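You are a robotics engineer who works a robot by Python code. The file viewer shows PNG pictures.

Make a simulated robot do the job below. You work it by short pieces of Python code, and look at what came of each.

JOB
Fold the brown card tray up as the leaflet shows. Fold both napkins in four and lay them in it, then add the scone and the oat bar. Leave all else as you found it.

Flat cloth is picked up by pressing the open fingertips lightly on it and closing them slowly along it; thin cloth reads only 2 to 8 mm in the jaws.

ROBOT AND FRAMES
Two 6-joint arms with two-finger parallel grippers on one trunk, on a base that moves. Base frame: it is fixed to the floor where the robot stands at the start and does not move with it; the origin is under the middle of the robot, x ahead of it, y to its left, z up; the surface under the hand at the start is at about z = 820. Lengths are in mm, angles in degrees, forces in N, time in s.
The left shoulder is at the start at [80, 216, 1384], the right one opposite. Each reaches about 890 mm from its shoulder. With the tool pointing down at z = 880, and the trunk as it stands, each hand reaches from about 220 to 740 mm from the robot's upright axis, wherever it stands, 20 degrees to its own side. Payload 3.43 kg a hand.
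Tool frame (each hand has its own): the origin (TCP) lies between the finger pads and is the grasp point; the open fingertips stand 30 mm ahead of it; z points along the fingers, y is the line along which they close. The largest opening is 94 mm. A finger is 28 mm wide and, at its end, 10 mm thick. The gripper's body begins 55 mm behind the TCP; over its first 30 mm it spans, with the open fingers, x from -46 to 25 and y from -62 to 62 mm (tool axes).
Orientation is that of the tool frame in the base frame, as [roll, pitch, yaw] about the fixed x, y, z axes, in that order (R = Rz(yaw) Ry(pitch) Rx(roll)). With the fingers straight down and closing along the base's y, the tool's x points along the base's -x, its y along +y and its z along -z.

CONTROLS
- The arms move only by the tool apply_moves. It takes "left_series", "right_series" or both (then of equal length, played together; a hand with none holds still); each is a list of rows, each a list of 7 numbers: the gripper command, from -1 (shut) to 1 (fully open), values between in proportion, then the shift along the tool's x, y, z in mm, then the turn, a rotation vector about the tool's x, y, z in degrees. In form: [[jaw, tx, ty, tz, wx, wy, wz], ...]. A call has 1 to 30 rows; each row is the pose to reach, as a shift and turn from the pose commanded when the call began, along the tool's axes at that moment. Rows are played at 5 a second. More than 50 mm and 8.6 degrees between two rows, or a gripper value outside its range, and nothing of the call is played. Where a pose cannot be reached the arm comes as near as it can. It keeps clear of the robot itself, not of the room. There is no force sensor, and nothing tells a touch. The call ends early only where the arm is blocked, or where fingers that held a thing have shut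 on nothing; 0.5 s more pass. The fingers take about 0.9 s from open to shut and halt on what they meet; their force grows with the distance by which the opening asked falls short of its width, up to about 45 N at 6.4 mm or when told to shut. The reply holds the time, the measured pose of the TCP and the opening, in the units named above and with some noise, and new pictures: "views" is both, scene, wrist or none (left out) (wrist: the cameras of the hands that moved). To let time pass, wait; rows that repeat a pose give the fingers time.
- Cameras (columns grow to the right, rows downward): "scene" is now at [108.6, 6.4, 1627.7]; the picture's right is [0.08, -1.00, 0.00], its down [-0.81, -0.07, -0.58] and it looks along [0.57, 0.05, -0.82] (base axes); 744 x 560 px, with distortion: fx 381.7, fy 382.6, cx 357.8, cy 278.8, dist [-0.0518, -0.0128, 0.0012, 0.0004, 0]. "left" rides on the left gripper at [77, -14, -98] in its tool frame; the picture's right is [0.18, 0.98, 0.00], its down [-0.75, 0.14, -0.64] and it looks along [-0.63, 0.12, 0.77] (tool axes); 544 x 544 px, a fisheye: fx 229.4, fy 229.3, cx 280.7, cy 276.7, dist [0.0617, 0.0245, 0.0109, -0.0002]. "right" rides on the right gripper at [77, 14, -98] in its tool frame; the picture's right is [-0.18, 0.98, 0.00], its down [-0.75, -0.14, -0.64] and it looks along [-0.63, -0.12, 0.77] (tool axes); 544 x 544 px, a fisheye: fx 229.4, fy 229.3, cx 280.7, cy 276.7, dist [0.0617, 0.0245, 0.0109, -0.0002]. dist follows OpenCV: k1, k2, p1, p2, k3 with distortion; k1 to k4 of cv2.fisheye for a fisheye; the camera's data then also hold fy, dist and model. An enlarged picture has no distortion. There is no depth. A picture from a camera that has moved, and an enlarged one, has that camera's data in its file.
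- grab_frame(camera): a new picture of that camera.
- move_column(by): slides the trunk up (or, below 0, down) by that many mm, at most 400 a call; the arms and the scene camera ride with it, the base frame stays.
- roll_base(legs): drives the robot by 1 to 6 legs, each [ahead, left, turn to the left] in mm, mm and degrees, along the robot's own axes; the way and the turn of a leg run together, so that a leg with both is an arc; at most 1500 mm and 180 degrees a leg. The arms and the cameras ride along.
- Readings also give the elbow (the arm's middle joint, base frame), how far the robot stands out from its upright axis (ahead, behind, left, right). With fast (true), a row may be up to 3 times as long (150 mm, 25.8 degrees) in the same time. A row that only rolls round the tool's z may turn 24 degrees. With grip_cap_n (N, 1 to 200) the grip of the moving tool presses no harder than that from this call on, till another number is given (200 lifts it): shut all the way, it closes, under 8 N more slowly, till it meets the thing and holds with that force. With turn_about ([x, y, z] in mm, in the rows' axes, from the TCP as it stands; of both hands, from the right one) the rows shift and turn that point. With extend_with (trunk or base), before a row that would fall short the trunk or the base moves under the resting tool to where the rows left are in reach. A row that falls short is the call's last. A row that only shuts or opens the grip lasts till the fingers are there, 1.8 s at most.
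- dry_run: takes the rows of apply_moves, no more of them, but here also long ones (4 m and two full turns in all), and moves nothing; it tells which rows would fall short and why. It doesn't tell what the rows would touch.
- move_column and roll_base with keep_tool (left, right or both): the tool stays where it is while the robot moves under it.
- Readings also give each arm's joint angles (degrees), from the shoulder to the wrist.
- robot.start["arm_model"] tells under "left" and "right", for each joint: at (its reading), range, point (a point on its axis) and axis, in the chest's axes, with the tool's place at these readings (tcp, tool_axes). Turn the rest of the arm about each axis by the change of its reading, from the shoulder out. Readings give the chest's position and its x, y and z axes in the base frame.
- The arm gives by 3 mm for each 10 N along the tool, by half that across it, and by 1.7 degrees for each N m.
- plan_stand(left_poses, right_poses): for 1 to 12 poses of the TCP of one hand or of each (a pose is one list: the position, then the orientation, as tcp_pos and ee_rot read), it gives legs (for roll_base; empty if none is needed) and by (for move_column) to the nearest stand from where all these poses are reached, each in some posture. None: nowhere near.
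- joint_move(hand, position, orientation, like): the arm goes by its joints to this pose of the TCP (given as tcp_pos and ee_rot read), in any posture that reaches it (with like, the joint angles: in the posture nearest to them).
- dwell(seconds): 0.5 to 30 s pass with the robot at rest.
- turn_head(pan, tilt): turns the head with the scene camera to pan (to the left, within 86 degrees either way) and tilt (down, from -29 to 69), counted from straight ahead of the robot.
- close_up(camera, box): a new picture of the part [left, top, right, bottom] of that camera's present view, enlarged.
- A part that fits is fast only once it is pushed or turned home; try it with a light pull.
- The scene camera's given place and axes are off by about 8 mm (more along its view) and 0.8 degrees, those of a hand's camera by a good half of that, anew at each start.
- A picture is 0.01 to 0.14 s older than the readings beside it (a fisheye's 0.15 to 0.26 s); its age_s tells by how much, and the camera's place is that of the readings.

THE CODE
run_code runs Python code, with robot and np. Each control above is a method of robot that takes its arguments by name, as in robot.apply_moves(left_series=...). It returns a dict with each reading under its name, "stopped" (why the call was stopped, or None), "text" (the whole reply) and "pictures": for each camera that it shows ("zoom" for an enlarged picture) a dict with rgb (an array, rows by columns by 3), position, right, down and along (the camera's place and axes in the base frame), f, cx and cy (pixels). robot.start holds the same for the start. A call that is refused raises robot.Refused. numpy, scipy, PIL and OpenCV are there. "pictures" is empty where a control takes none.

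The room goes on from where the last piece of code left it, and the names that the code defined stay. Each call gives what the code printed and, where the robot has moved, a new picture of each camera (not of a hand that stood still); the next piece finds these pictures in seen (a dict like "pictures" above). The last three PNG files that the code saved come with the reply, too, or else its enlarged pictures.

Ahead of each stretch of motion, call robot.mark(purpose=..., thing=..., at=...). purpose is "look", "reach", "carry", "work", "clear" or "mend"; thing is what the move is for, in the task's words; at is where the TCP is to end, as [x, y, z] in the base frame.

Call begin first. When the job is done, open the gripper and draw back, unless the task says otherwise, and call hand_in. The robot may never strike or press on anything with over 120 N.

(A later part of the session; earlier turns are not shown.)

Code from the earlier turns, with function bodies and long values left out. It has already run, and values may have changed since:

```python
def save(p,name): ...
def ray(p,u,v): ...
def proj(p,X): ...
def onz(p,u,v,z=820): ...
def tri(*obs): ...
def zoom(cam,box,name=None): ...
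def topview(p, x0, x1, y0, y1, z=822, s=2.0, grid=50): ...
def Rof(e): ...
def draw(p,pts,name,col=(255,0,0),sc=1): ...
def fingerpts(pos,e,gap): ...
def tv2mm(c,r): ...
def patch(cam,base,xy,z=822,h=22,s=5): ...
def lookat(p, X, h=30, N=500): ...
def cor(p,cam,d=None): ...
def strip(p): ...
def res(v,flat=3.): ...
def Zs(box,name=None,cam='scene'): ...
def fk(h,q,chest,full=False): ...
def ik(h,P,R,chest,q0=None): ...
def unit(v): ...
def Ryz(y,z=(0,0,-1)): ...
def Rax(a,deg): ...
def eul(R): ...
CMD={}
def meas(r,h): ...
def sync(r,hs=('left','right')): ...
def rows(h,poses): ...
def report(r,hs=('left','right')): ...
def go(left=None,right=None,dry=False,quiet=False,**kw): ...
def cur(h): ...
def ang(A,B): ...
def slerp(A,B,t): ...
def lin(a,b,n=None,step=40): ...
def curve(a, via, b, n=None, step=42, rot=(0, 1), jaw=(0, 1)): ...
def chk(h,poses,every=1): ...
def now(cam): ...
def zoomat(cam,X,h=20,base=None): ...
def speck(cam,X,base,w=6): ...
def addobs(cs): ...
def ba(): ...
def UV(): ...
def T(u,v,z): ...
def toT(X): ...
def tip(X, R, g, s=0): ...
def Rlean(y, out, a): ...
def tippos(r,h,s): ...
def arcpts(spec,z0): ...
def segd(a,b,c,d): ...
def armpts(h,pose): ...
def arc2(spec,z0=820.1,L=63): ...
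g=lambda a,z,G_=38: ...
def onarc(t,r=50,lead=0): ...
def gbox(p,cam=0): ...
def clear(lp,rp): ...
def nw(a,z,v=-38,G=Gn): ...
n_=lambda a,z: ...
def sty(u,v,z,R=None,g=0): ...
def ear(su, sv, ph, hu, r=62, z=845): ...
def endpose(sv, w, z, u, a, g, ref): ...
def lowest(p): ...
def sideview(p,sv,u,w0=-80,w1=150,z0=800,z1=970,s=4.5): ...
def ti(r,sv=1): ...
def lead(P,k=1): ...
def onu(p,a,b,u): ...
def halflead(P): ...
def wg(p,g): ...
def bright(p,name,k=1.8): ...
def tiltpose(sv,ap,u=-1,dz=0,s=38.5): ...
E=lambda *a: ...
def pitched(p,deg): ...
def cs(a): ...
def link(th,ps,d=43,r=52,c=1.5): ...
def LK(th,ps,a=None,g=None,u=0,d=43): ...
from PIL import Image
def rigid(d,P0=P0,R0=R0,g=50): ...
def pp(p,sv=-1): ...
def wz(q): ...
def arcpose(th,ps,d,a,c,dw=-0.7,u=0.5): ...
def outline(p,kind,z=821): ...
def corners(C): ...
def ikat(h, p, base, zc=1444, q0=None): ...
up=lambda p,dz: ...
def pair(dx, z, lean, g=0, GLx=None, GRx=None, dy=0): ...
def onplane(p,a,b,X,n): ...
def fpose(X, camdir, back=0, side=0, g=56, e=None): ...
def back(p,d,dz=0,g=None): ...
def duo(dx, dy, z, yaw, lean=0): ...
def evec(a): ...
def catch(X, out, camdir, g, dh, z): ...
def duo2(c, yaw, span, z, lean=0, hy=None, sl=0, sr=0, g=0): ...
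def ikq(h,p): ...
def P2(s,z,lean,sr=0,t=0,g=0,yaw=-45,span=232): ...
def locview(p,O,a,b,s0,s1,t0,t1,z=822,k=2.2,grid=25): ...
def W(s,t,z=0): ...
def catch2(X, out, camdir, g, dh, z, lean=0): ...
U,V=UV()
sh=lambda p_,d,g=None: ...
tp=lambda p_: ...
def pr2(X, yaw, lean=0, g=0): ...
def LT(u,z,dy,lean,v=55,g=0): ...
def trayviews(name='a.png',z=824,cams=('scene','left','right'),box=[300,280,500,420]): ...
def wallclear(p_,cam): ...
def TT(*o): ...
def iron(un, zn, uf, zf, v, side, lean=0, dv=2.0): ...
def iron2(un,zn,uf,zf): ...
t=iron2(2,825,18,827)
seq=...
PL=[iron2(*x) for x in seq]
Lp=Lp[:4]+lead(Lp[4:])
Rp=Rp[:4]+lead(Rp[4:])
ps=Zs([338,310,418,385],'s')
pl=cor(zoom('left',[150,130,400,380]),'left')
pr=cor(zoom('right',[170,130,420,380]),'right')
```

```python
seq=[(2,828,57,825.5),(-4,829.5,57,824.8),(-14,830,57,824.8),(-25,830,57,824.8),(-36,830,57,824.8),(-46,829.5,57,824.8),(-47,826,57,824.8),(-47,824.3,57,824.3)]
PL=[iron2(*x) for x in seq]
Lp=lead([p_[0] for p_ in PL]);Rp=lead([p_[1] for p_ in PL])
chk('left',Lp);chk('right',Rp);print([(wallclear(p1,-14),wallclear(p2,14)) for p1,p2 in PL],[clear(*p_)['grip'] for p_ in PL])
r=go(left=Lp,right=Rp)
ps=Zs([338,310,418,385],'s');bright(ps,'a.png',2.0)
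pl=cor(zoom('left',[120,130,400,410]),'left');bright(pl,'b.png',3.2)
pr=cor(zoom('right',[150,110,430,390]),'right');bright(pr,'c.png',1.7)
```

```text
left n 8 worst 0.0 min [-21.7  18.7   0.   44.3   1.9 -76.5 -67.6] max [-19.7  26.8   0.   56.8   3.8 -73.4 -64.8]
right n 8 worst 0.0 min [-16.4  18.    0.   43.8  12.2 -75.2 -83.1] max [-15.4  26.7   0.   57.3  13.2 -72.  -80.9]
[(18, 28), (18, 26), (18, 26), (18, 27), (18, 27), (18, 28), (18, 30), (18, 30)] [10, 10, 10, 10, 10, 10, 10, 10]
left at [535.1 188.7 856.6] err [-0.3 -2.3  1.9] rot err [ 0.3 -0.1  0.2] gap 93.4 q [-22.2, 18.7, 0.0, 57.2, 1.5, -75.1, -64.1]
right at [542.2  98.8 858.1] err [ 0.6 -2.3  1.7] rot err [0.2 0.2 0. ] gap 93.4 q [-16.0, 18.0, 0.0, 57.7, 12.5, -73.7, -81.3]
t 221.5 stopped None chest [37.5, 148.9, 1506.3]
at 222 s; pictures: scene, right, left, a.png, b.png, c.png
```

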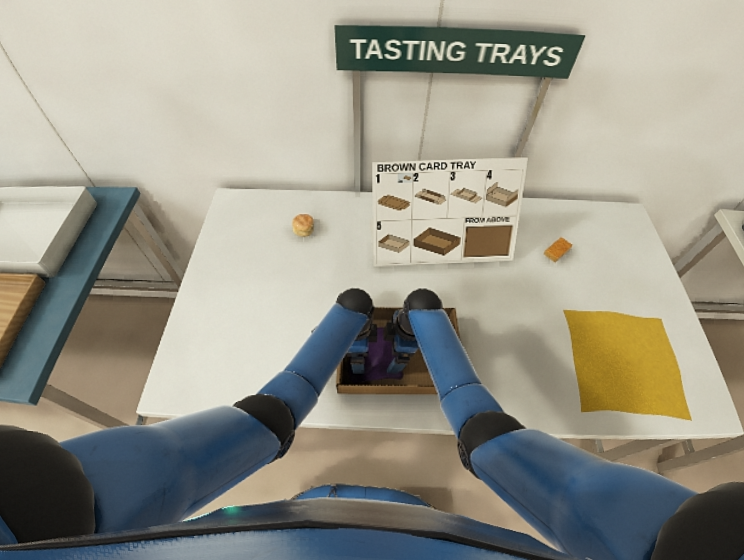

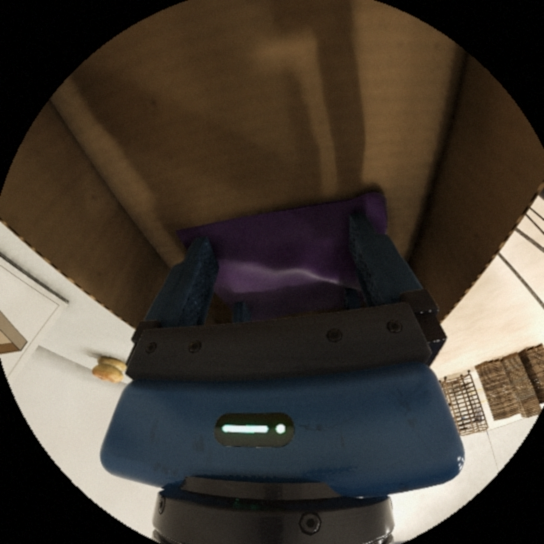

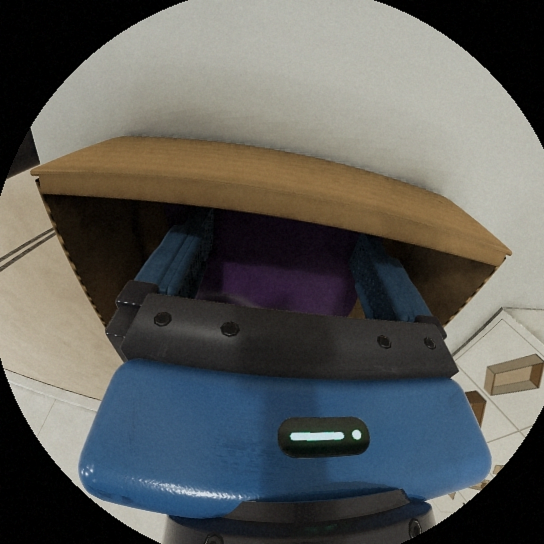

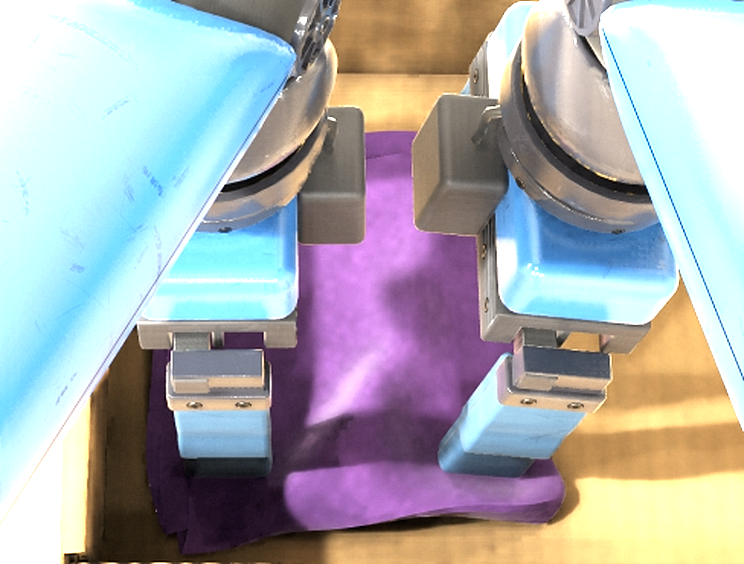

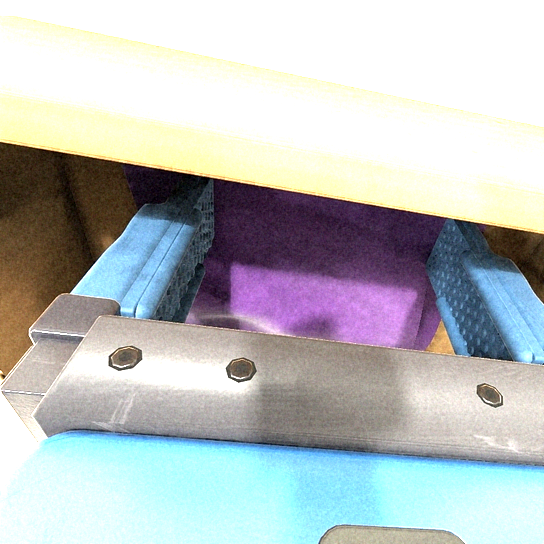

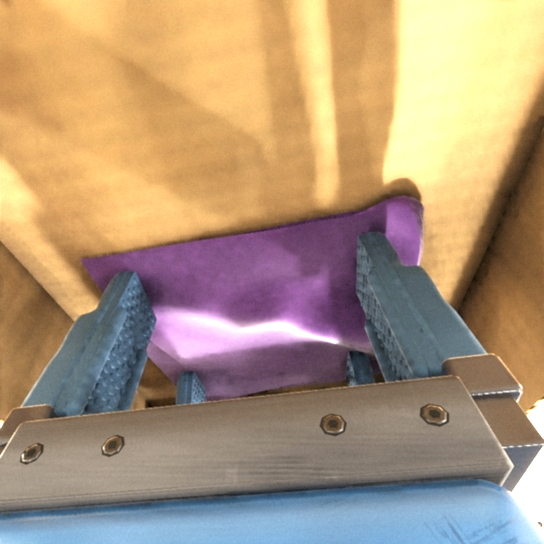

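```python
ex,ey=evec(-2.3)
hL=tip([537,259,915],Ryz(ex),58);hR=tip([533,41,915],Ryz(-ex),58)
Lc=cur('left');Rc=cur('right')
Lp=[up(Lc,10)]+curve(up(Lc,10),[Lc[0]+[0,0,92]],hL,6,jaw=(.1,.9));Rp=[up(Rc,10)]+curve(up(Rc,10),[Rc[0]+[0,0,70]],hR,6,jaw=(.1,.9))
print([(wallclear(p1,-14),wallclear(p2,14)) for p1,p2 in zip(Lp,Rp)],[toT(tp(p_)).round() for p_ in Lp])
chk('left',Lp);chk('right',Rp)
robot.mark(purpose='clear',thing='purple napkin',at=list(map(float,hL[0])))
r=go(left=Lp,right=Rp)
ps=Zs([330,300,430,395],'s');bright(ps,'b.png',1.8)
trayviews(cams=('scene','right'))
```

```text
[(24, 36), (24, 38), (24, 41), (99, 99), (99, 99), (99, 99), (99, 99)] [array([  5., 100., 835.]), array([  5., 100., 851.]), array([  5., 100., 875.]), array([  5., 106., 902.]), array([  8., 128., 916.]), array([ 10., 152., 915.]), array([ 11., 169., 915.])]
left n 7 worst 0.0 min [-22.   12.3   0.   59.7   0.  -94.8 -78.2] max [-14.1  18.    0.   82.5   1.9 -76.8 -64.8]
right n 7 worst 0.0 min [-18.2  11.7   0.   60.2   0.  -95.  -80.4] max [-14.6  17.3   0.   83.2  12.1 -75.2 -72.9]
left at [537.3 257.2 945.4] err [ 0.3 -1.8  0.4] rot err [-0.1 -0.1 -0.1] gap 58.5 q [-14.3, 12.1, 0.0, 82.9, 0.1, -94.9, -78.1]
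right at [533.5  38.7 945.1] err [ 0.5 -2.3  0.1] rot err [ 0.2  0.1 -0.2] gap 57.5 q [-14.1, 11.6, 0.0, 83.6, 0.3, -95.2, -73.4]
t 224.0 stopped None chest [38.3, 149.0, 1506.2]
at 224 s; pictures: scene, right, left, b.png, s.png, a.png
```

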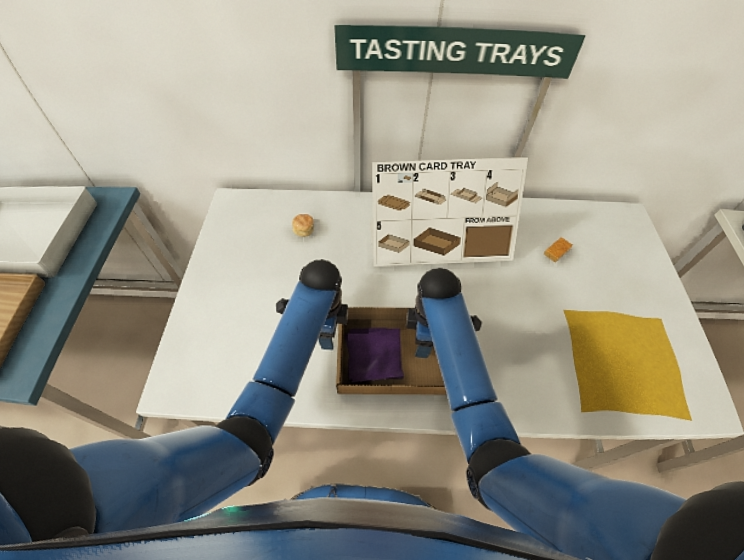

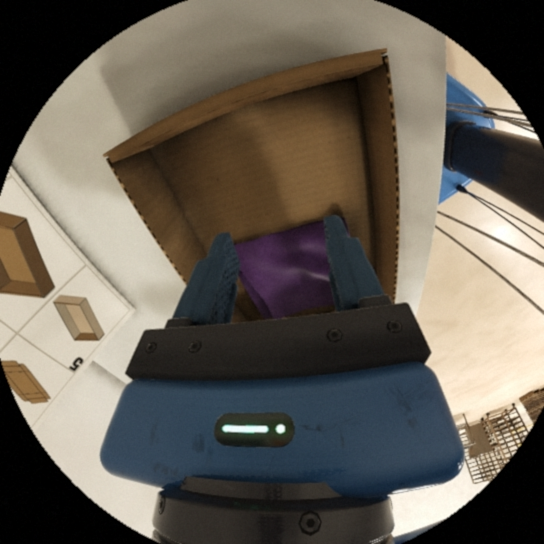

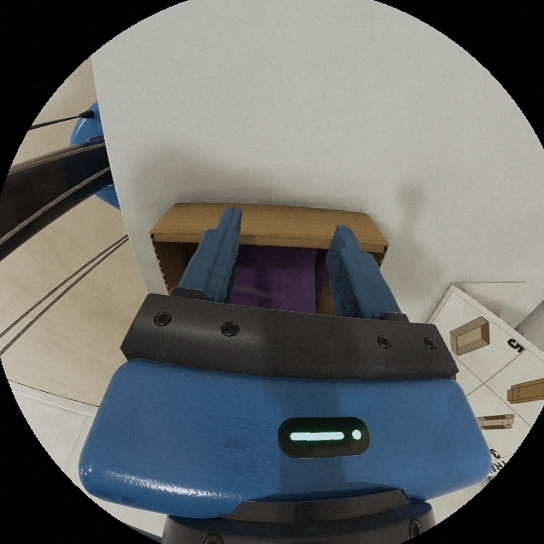

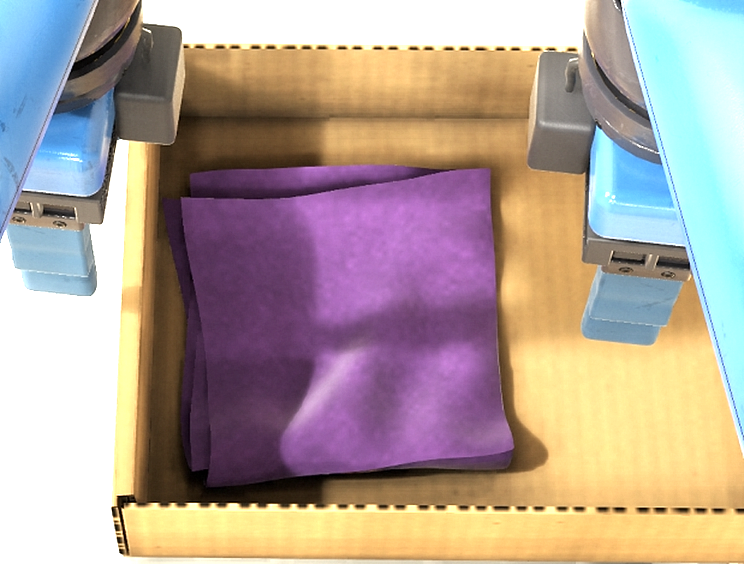

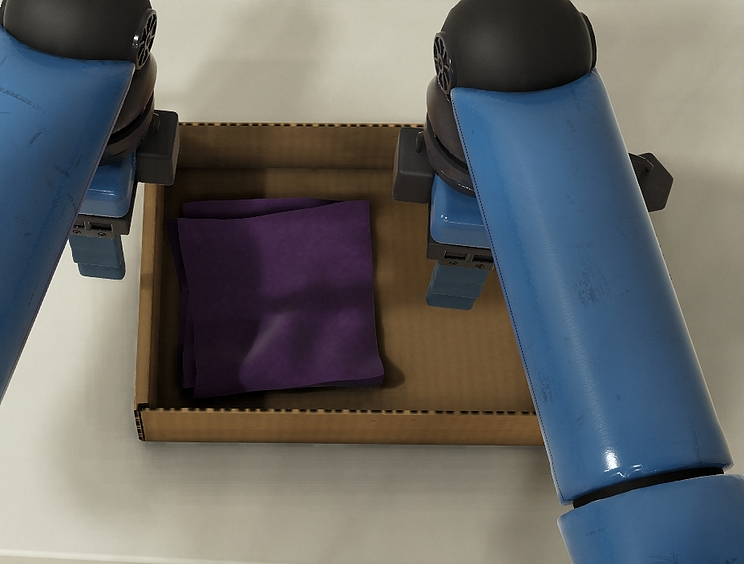

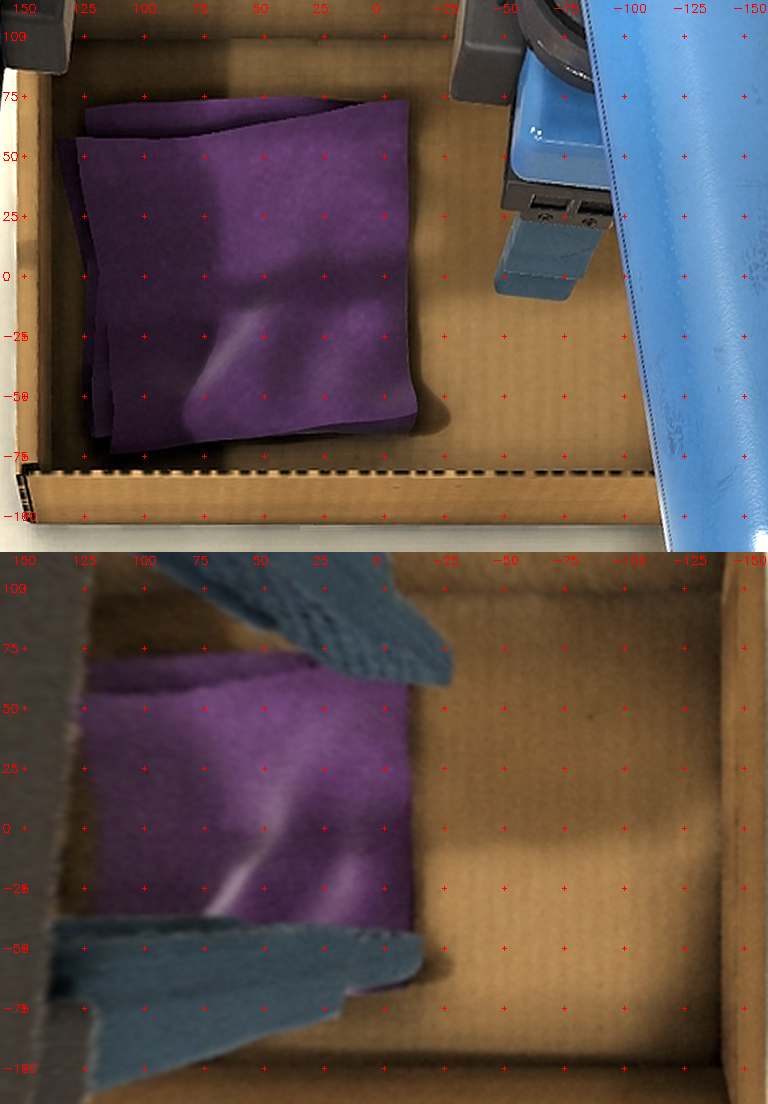

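```python
robot.mark(purpose='reach',thing='yellow napkin',at=[560.,-393.,850.])
r=robot.roll_base(legs=[[20,-652,0]]);sync(r);report(r);print(r['robot x, y, heading'])
pl=cor(now('left'),'left');pr=cor(now('right'),'right');ps=Zs([300,285,450,425],'s')
Image.fromarray(np.hstack([topview(q_,380,740,-680,-320,821,1.5,50) for q_ in(pl,pr,ps)])).save('a.png')
for q_ in(pl,pr,ps):
    try: print(corners(outline(q_,'y')))
    except Exception as e: print(e)
```

```text
left at [ 556.  -398.8  945.3] err [0. 0. 0.] rot err [0. 0. 0.] gap 58.5 q [-14.4, 12.1, 0.0, 82.9, -0.1, -94.9, -78.0]
right at [ 551.5 -617.4  944.7] err [0. 0. 0.] rot err [0. 0. 0.] gap 57.5 q [-14.2, 11.5, 0.0, 83.6, 0.3, -95.1, -73.4]
t 228.5 stopped None chest [57.0, -506.1, 1506.2]
[54.3, -502.6, -0.1]
[array([ 697.5, -372.3]), array([ 652. , -567.3]), array([ 426.1, -537.5]), array([ 422.5, -358.9])]
[array([ 661.5, -440.2]), array([ 688.5, -652.5]), array([ 413.4, -638.7]), array([ 432.9, -448.7])]
[array([ 700.7, -409.4]), array([ 692.4, -593. ]), array([ 410.8, -637.2]), array([ 420.1, -358.3])]
at 229 s; pictures: scene, right, left, s.png, a.png
```

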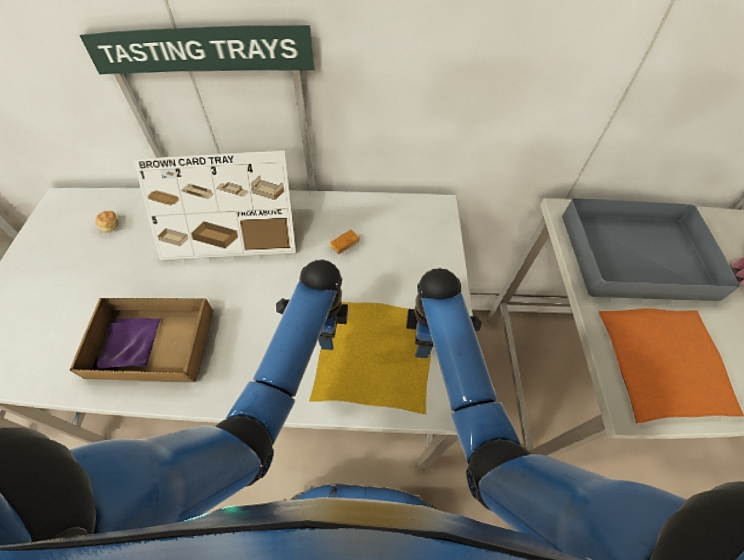

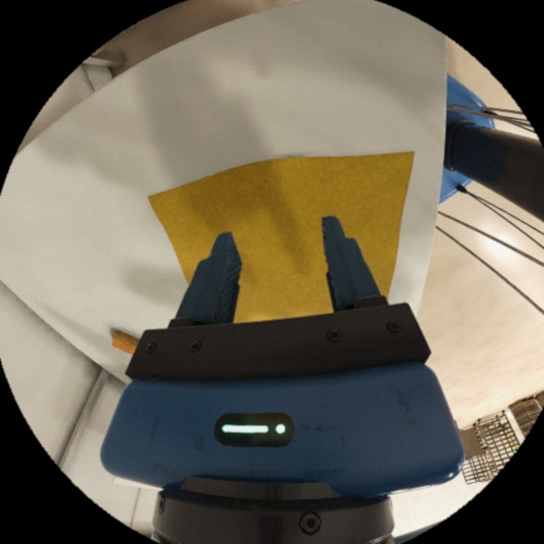

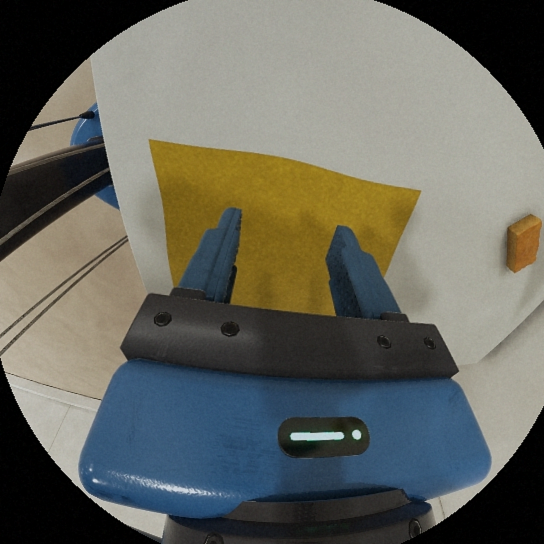

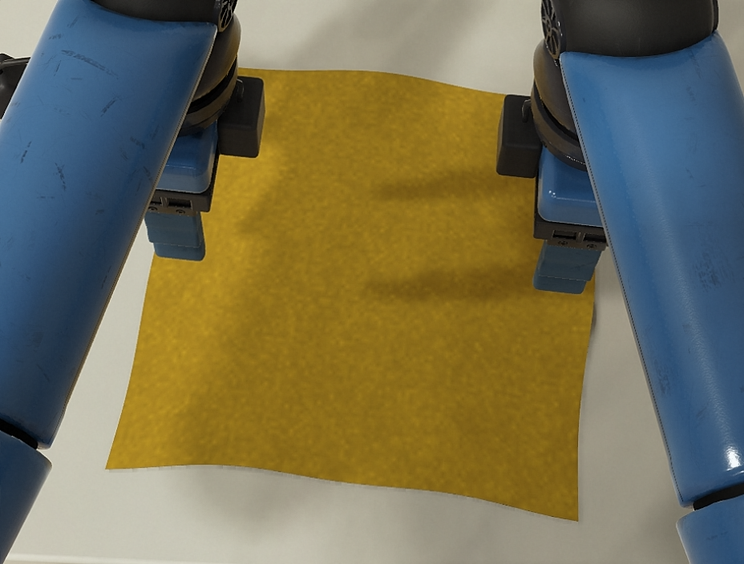

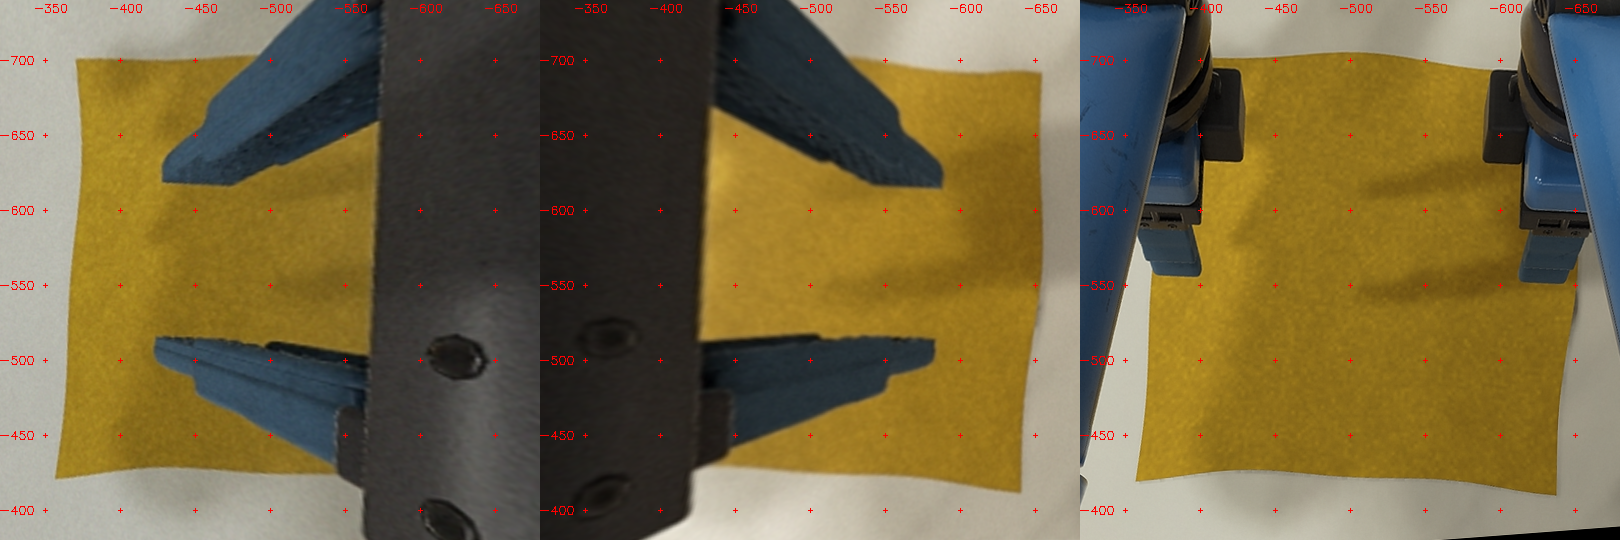

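```python
def resync():
    for h,cy in(('left',-14),('right',14)):
        p=now(h);P,R=CMD[h]
        d=np.array(p['position'])-(P+R@np.array([77,cy,-98.]))
        print(h,'offset',d.round(1));CMD[h]=(P+np.r_[d[:2],0],R)
g=robot.grab_frame(camera='left');print([k for k in g.keys()],g['text'][:300])
for h,cy in(('left',-14),('right',14)):
    p=now(h);P,R=CMD[h];print(R.T@(np.array(p['position'])-P),np.array(p['position'])-(P+R@np.array([77,cy,-98.])))
print(now('scene')['position'])
```

```text
['stopped', 'text', 'taken', 'pictures'] taken
[ 77.2 -14.3 -97.4] [-0.3  0.2 -0.6]
[ 77.3  14.8 -98. ] [-0.8 -0.3 -0. ]
[ 165.2 -500.4 1749.7]
at 229 s; pictures: none, as the robot has not moved
```

```python
ex,ey=evec(-2.3)
OFF=np.array([1.6,-2.9,0])
GL=np.array([561.3,-397,819.4]);GR=np.array([552.8,-621,819.4])
gl=tip(GL+OFF,Ryz(ex),58);gr=tip(GR+OFF,Ryz(-ex),58)
Lp=curve(cur('left'),[],up(gl,10),4)+[up(gl,3),gl]
Rp=curve(cur('right'),[],up(gr,10),4)+[up(gr,3),gr]
chk('left',Lp);chk('right',Rp)
r=go(left=Lp,right=Rp)
```

```text
left n 6 worst 0.0 min [-14.3  12.6   0.   58.2  -0.  -91.5 -78. ] max [-14.2  17.1   0.   79.    0.1 -75.3 -77.9]
right n 6 worst 0.0 min [-14.   11.8   0.   61.1  -0.1 -91.9 -74.5] max [-13.4  15.1   0.   80.1   0.2 -76.2 -73.7]
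left at [ 562.7 -399.5  851.4] err [-0.2  0.4  2. ] rot err [ 0.1 -0.1 -0. ] gap 57.5 q [-14.4, 17.0, 0.0, 58.7, -0.1, -75.6, -77.7]
right at [ 554.5 -623.   851.4] err [0.1 0.9 2. ] rot err [-0.2 -0.1  0. ] gap 57.5 q [-13.4, 15.1, 0.0, 61.4, -0.2, -76.5, -74.5]
t 230.9 stopped None chest [55.4, -504.6, 1506.2]
at 231 s; pictures: scene, right, left
```

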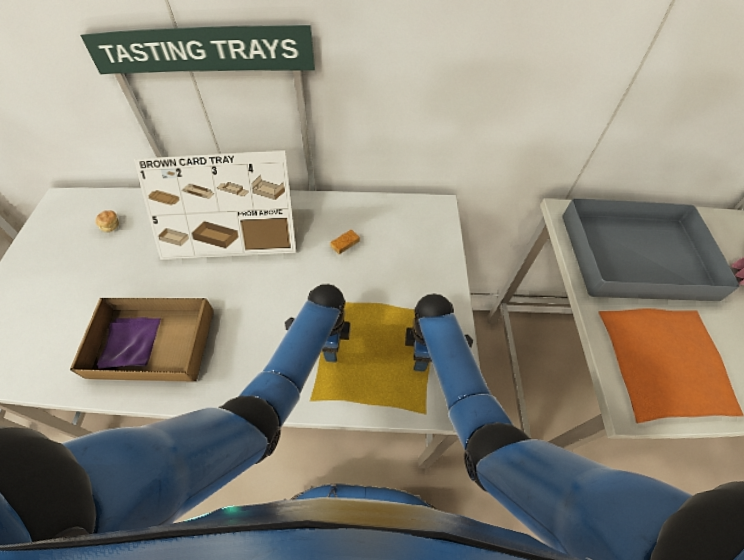

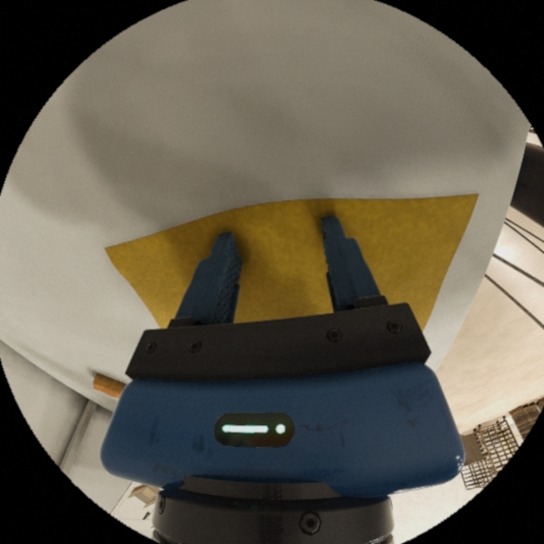

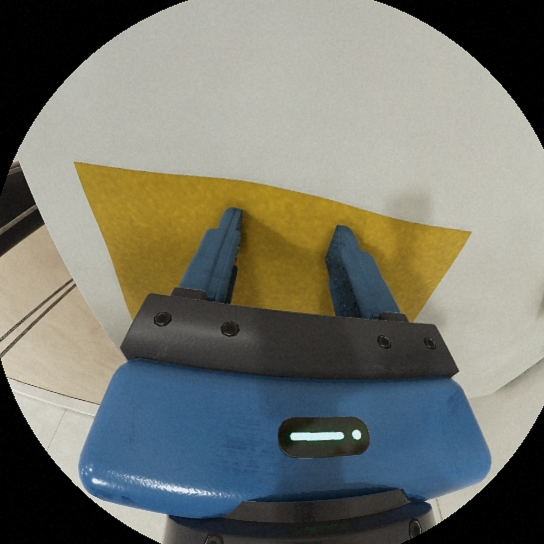

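```python
gs=[50,42,34,26,18,10,0]
robot.mark(purpose='work',thing='yellow napkin, pinch along its middle',at=list(map(float,gl[0])))
r=go(left=[wg(gl,g) for g in gs],right=[wg(gr,g) for g in gs])
Zs([290,285,450,425],'a')
a,b=evec(-45);SC=np.array([555,-493,0.])
c0=(tp(gl)+tp(gr))/2;SP=np.linalg.norm((tp(gl)-tp(gr))[:2]);y0=np.degrees(np.arctan2(-(tp(gl)-tp(gr))[0],(tp(gl)-tp(gr))[1]));print(SP,y0)
c1=SC+96*a
zs=[826,838,857,880,903,924,941,951,956];ts=[0,.02,.09,.22,.4,.6,.79,.93,1];ys=[0,.02,.1,.25,.42,.6,.77,.91,1]
PL=[duo2(c0*(1-t)+c1*t,y0+(-45-y0)*yy,SP,z,3*t) for z,t,yy in zip(zs,ts,ys)]
Lp=[p_[0] for p_ in PL];Rp=[p_[1] for p_ in PL]
chk('left',Lp);chk('right',Rp);print(clear(*PL[-1]),[round(np.linalg.norm(p1[0]-p2[0])) for p1,p2 in zip(Lp,Lp[1:])])
```

```text
left at [ 562.8 -399.1  851.3] err [-0.1  0.8  1.9] rot err [-0.  -0.2 -0.1] gap 2.1 q [-14.3, 16.9, 0.0, 58.9, 0.0, -75.6, -77.9]
right at [ 554.8 -622.8  851.3] err [0.4 1.1 1.9] rot err [-0.2 -0.2  0.1] gap 2.2 q [-13.4, 15.1, 0.0, 61.4, -0.3, -76.5, -74.5]
t 240.3 stopped None chest [55.6, -504.7, 1506.2]
224.16121430791725 -2.1731275533850476
left n 9 worst 0.0 min [ -18.    16.6    0.    38.5   -0.   -85.5 -117. ] max [-14.3  43.7   0.   64.4   1.4 -76.6 -77.6]
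right n 9 worst 0.0 min [ -13.2    8.8    0.    62.6   -2.6 -101.6  -74.8] max [-11.9  14.8   0.   94.3   0.  -77.5 -33. ]
{'axes': 202, 'grip': 128, 'ik': (0.0, 0.0)} [12, 22, 32, 36, 37, 34, 25, 14]
at 240 s; pictures: scene, right, left, a.png
```

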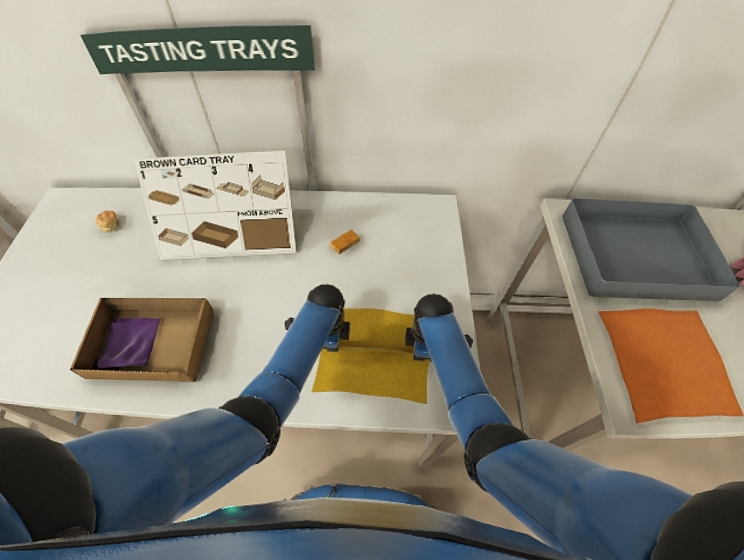

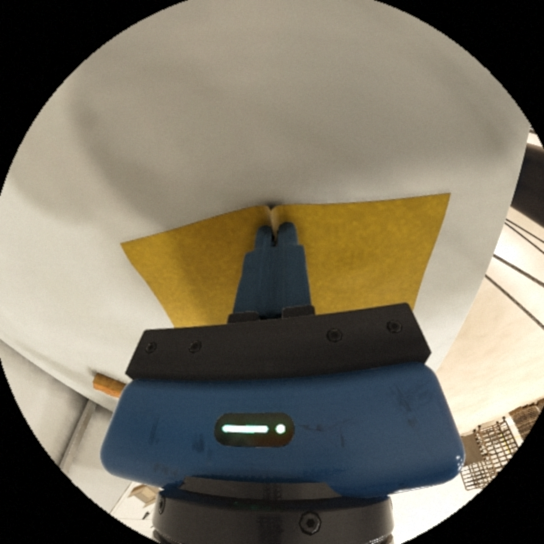

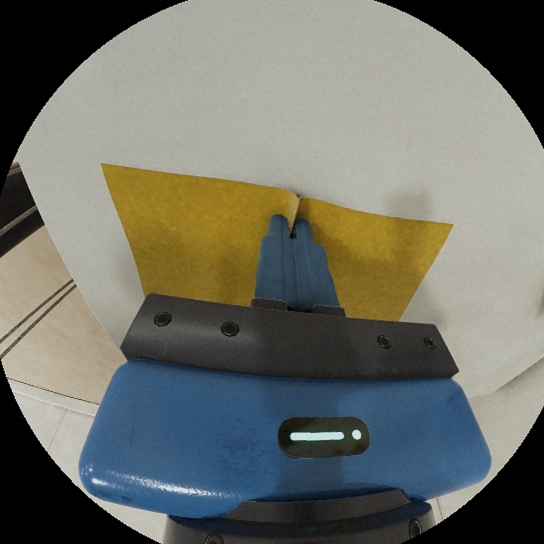

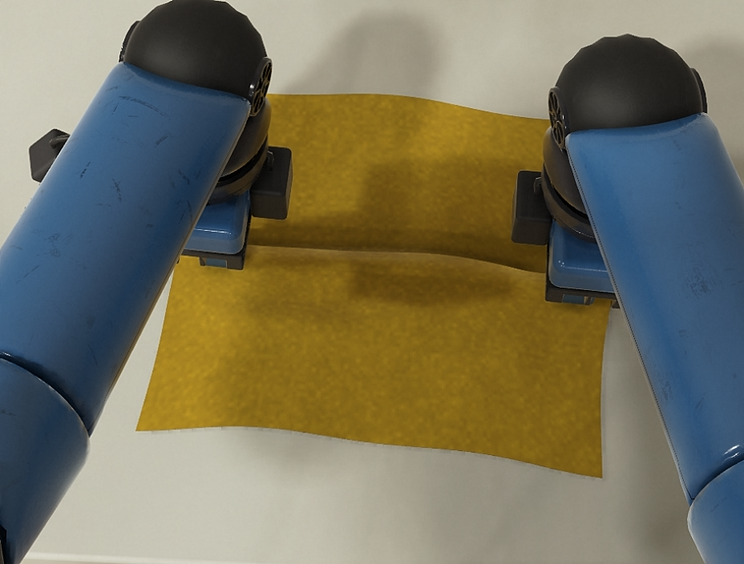

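```python
pl=cor(now('left'),'left');pr=cor(now('right'),'right')
mL=meas(r,'left')[0];mR=meas(r,'right')[0]
print('left near/far',[round((onz(pl,u_,v_,821.3)-mL)@ex,1) for u_,v_ in[(101,163),(453.5,225)]],'right near/far',[round((onz(pr,u_,v_,821.3)-mR)@ex,1) for u_,v_ in[(450,193),(121,243)]])
robot.mark(purpose='work',thing='yellow napkin, first fold',at=list(map(float,Lp[-1][0])))
r=go(left=Lp,right=Rp)
pl=cor(zoom('left',[235,125,350,240]),'left');bright(pl,'b.png',1.4)
pr=cor(zoom('right',[218,135,333,250]),'right');bright(pr,'c.png',1.2)
Zs([310,250,480,400],'a')
```

```text
left near/far [np.float64(-119.4), np.float64(114.4)] right near/far [np.float64(-117.1), np.float64(117.4)]
left at [ 701.4 -480.1  986.3] err [0.4 0.4 0.3] rot err [ 0.2 -0.1  0.2] gap 2.2 q [-18.1, 43.2, 0.0, 39.8, 1.2, -80.3, -116.7]
right at [ 542.3 -637.7  985.9] err [-0.2  1.3 -0.1] rot err [ 0.1 -0.  -0.2] gap 2.2 q [-12.9, 8.7, 0.0, 94.7, -2.4, -101.7, -32.6]
t 242.5 stopped None chest [57.1, -504.9, 1506.3]
at 243 s; pictures: scene, right, left, b.png, c.png, a.png
```

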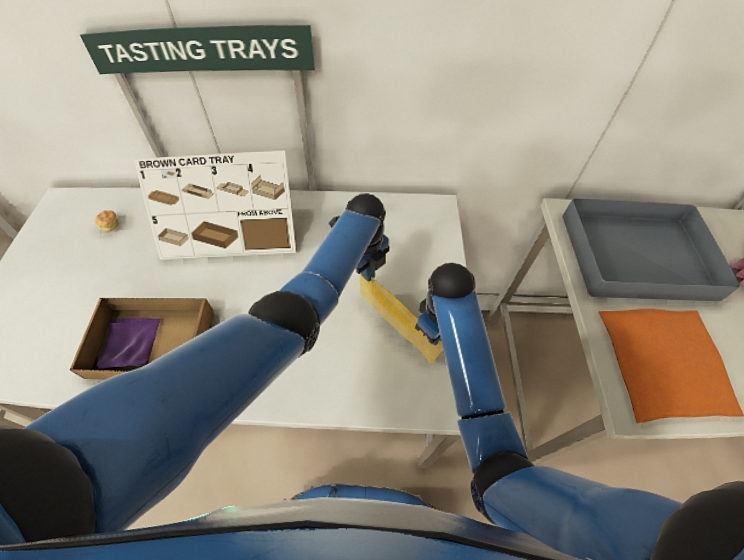

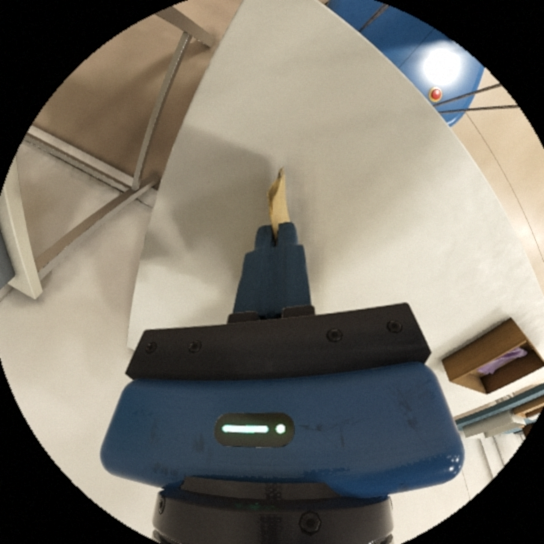

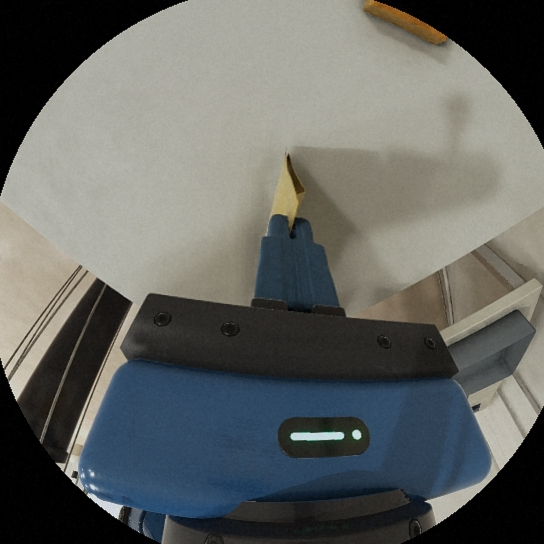

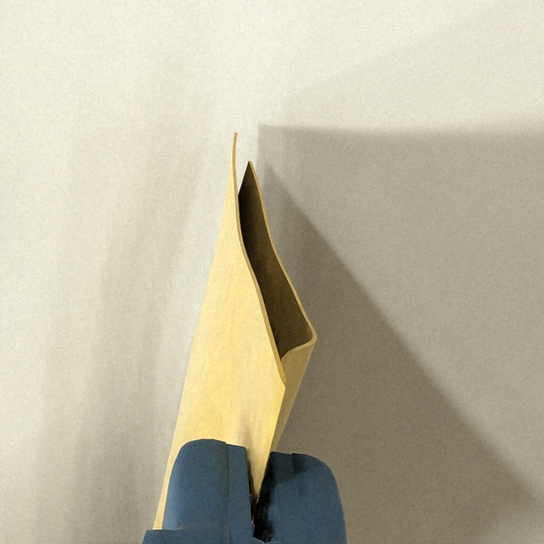

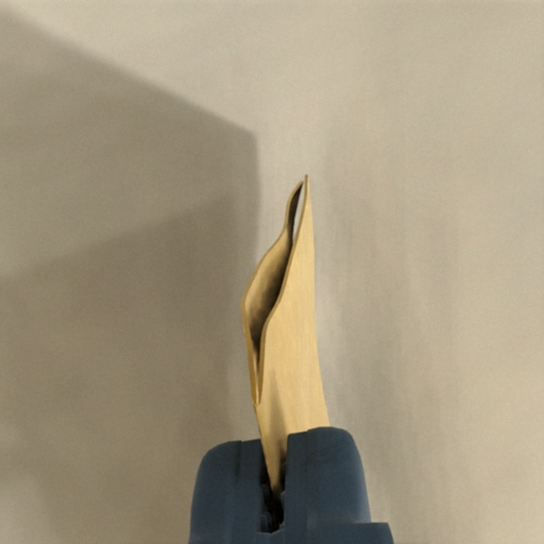

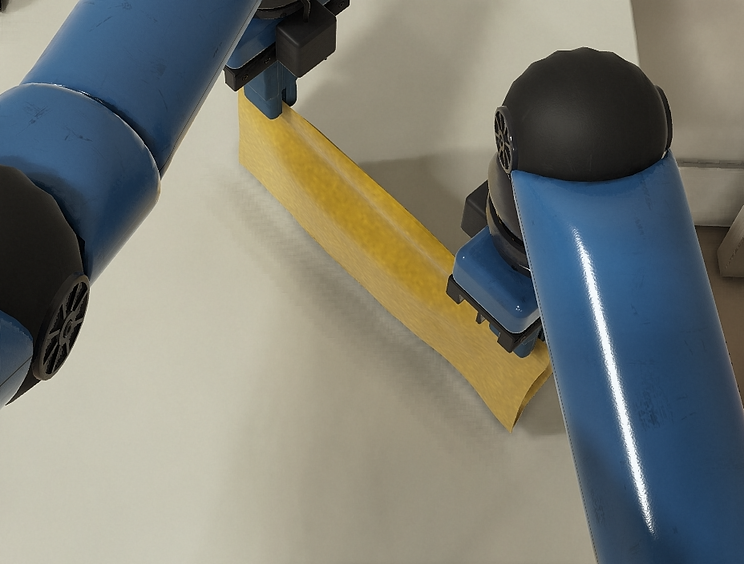

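```python
O=SC.copy()
pts=[(66,951,3),(54,942,4),(36,930,6),(16,915,9),(-6,898,13),(-28,880,17),(-48,863,22),(-64,849,26),(-75,837,29),(-80,830,30)]
PL=[duo2(SC+(dx+26)*a,-45,SP,z,l) for dx,z,l in pts]
Lp=[p_[0] for p_ in PL];Rp=[p_[1] for p_ in PL]
chk('left',Lp);chk('right',Rp);print(clear(*PL[-1]))
robot.mark(purpose='work',thing='yellow napkin, first fold',at=list(map(float,Lp[-1][0])))
r=go(left=Lp,right=Rp)
ps=Zs([290,270,460,430],'s');pl=cor(now('left'),'left');pr=cor(now('right'),'right')
Image.fromarray(np.vstack([locview(q_,O,a,b,-100,110,-180,180) for q_ in(ps,pl,pr)])).save('a.png')
```

```text
left n 10 worst 0.0 min [ -17.9    6.6    0.    39.9    1.4  -80.4 -145.4] max [  -0.3   42.5    0.    70.7   25.2  -55.5 -117.1]
right n 10 worst 0.0 min [ -51.2   -0.7    0.    74.5  -30.2 -100.9  -32.4] max [-13.3   8.3   0.   94.7  -2.6 -81.   12.1]
{'axes': 170, 'grip': 128, 'ik': (0.0, 0.0)}
left at [ 584.7 -363.8  856. ] err [-0.8  1.2  0. ] rot err [0.4 0.1 0.2] gap 2.2 q [-0.3, 6.4, 0.0, 69.0, 24.7, -55.7, -144.9]
right at [ 426.7 -522.6  856.4] err [-0.3  0.9  0.4] rot err [-0.  -0.3 -0.1] gap 2.2 q [-51.4, 1.7, 0.0, 74.6, -30.4, -81.2, 12.5]
t 245.7 stopped None chest [56.7, -504.9, 1506.3]
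at 246 s; pictures: scene, right, left, s.png, a.png
```

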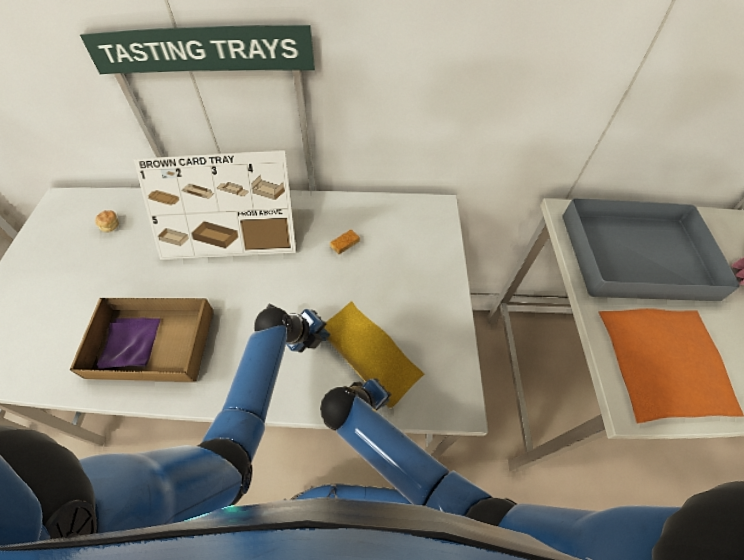

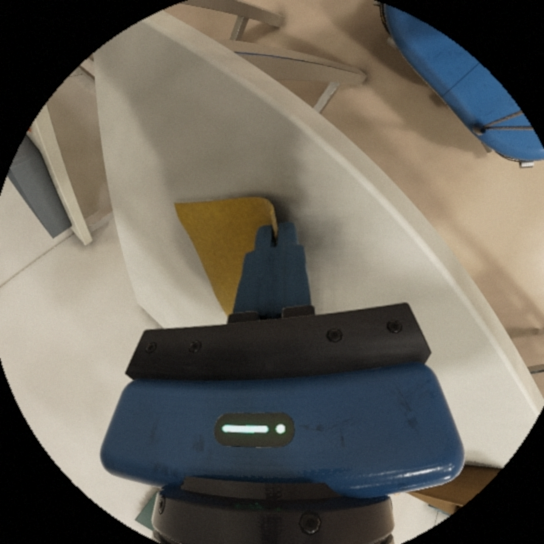

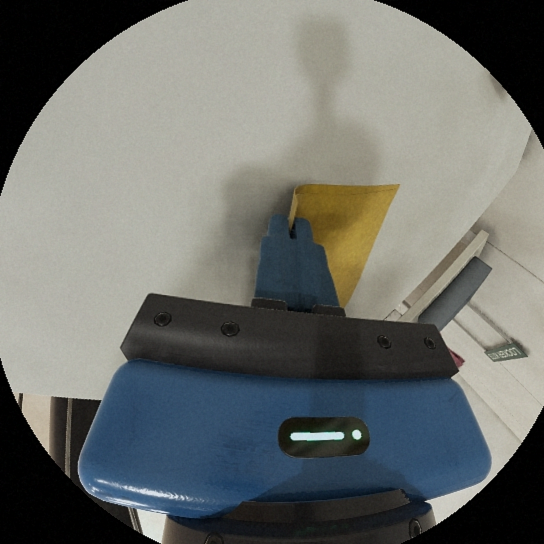

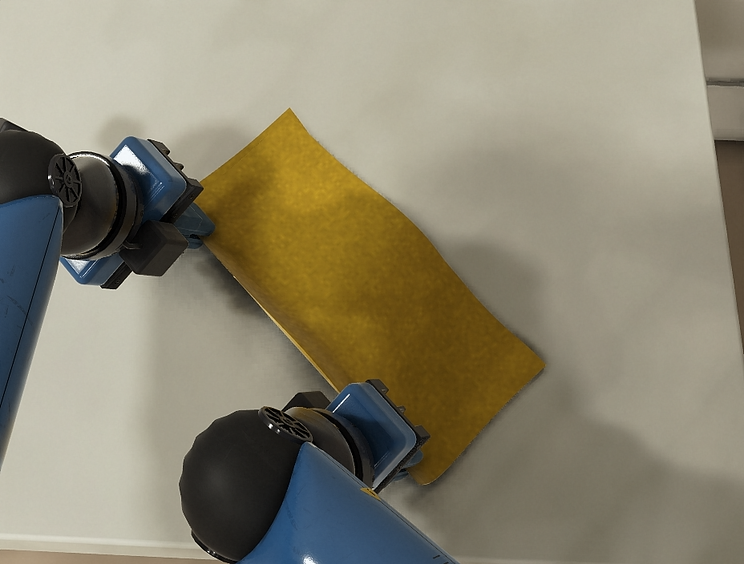

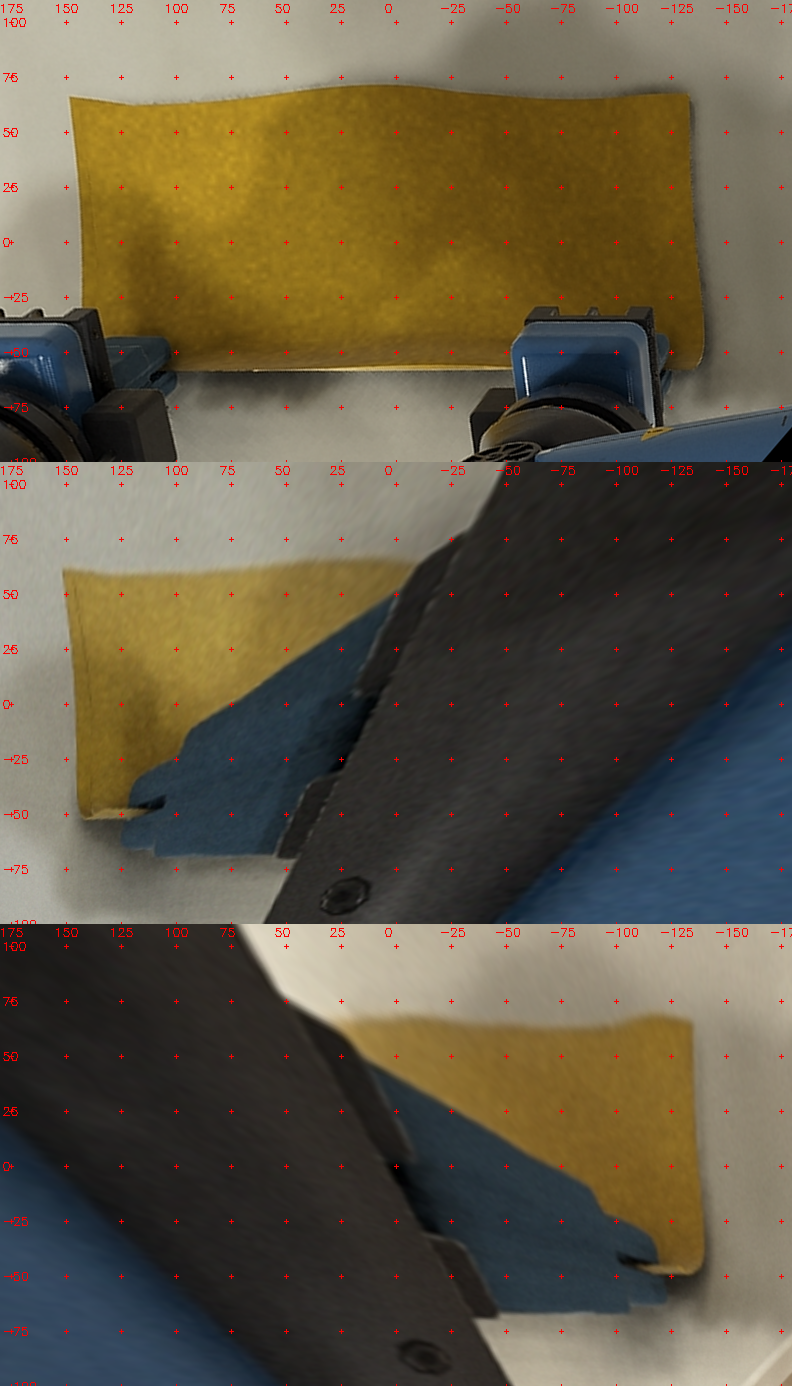

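```python
pr=cor(zoom('right',[160,160,300,300]),'right');bright(pr,'c.png',1.5)
ps=Zs([375,345,430,412],'b')
Lc=cur('left');Rc=cur('right')
gl=catch2(W(-43,-110),-b,-a,64,1.7,818.5,16);gr=catch2(W(42,-108),-b,a,64,1.7,818,0)
tap=catch2(W(-54,3),-b,-a,0,0,820.5,5);tap=wg(tap,0)
L0=[back(Lc,0,2,18),back(Lc,12,4,20)];R0=[back(Rc,0,2,18),back(Rc,12,4,22)]
L1=curve(L0[-1],[L0[-1][0]+[0,0,32]-6*a,up(tap,45)[0]],up(tap,14),12,rot=(0,1),jaw=(.25,.6))+[up(tap,4),tap,up(tap,8)]
L2=curve(L1[-1],[up(tap,36)[0]],up(gl,26),5,jaw=(0,.7))
Lp=L0+L1+L2
Rp=R0+curve(R0[-1],[R0[-1][0]+[0,0,34]-6*a-10*b,up(gr,50)[0]-10*b],up(gr,26),len(Lp)-4,rot=(0,.9),jaw=(.1,.8));Rp+=[Rp[-1]]*(len(Lp)-len(Rp))
chk('left',Lp);chk('right',Rp)
for p1,p2 in zip(Lp,Rp): print(clear(p1,p2),round(gbox(p1,-14)[:,2].min()),round(gbox(p2,14)[:,2].min()),round(p1[2]))
print(clear(gl,gr),max(ang(p1[1],p2[1]) for p1,p2 in zip(Lp,Lp[1:])))
```

```text
left n 22 worst 0.0 min [ -38.6   -2.5    0.    69.1    0.5  -77.6 -145.2] max [  0.4   8.8   0.   86.8  25.1 -55.9  -6.1]
right n 22 worst 0.0 min [ -52.1   -6.1    0.    74.9  -30.2  -84.7 -117.5] max [-17.7   6.1   0.   94.6   0.6 -79.5  11.9]
{'axes': 169, 'grip': 128, 'ik': (0.0, 0.0)} 822 822 18
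{'axes': 166, 'grip': 128, 'ik': (0.0, 0.0)} 833 833 20
{'axes': 168, 'grip': 127, 'ik': (0.0, 0.0)} 841 838 20
{'axes': 171, 'grip': 125, 'ik': (0.0, 0.0)} 851 844 20
{'axes': 168, 'grip': 112, 'ik': (0.0, 0.0)} 859 850 20
{'axes': 165, 'grip': 97, 'ik': (0.0, 0.0)} 863 857 15
{'axes': 163, 'grip': 81, 'ik': (0.0, 0.0)} 864 860 10
{'axes': 159, 'grip': 65, 'ik': (0.0, 0.0)} 865 862 6
{'axes': 154, 'grip': 50, 'ik': (0.0, 0.0)} 864 862 1
{'axes': 149, 'grip': 36, 'ik': (0.0, 0.0)} 863 863 0
{'axes': 142, 'grip': 24, 'ik': (0.0, 0.0)} 859 863 0
{'axes': 137, 'grip': 16, 'ik': (0.0, 0.0)} 852 863 0
{'axes': 142, 'grip': 18, 'ik': (0.0, 0.0)} 842 863 0
{'axes': 148, 'grip': 22, 'ik': (0.0, 0.0)} 834 863 0
{'axes': 153, 'grip': 29, 'ik': (0.0, 0.0)} 824 862 0
{'axes': 158, 'grip': 35, 'ik': (0.0, 0.0)} 820 861 0
{'axes': 161, 'grip': 40, 'ik': (0.0, 0.0)} 828 859 0
{'axes': 160, 'grip': 40, 'ik': (0.0, 0.0)} 847 855 18
{'axes': 141, 'grip': 28, 'ik': (0.0, 0.0)} 852 849 37
{'axes': 125, 'grip': 13, 'ik': (0.0, 0.0)} 849 844 55
{'axes': 120, 'grip': 14, 'ik': (0.0, 0.0)} 846 844 64
{'axes': 121, 'grip': 16, 'ik': (0.0, 0.0)} 844 844 64
{'axes': 121, 'grip': 16, 'ik': (0.0, 0.0)} 7.723755574033108
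at 246 s; pictures: c.png, b.png
```

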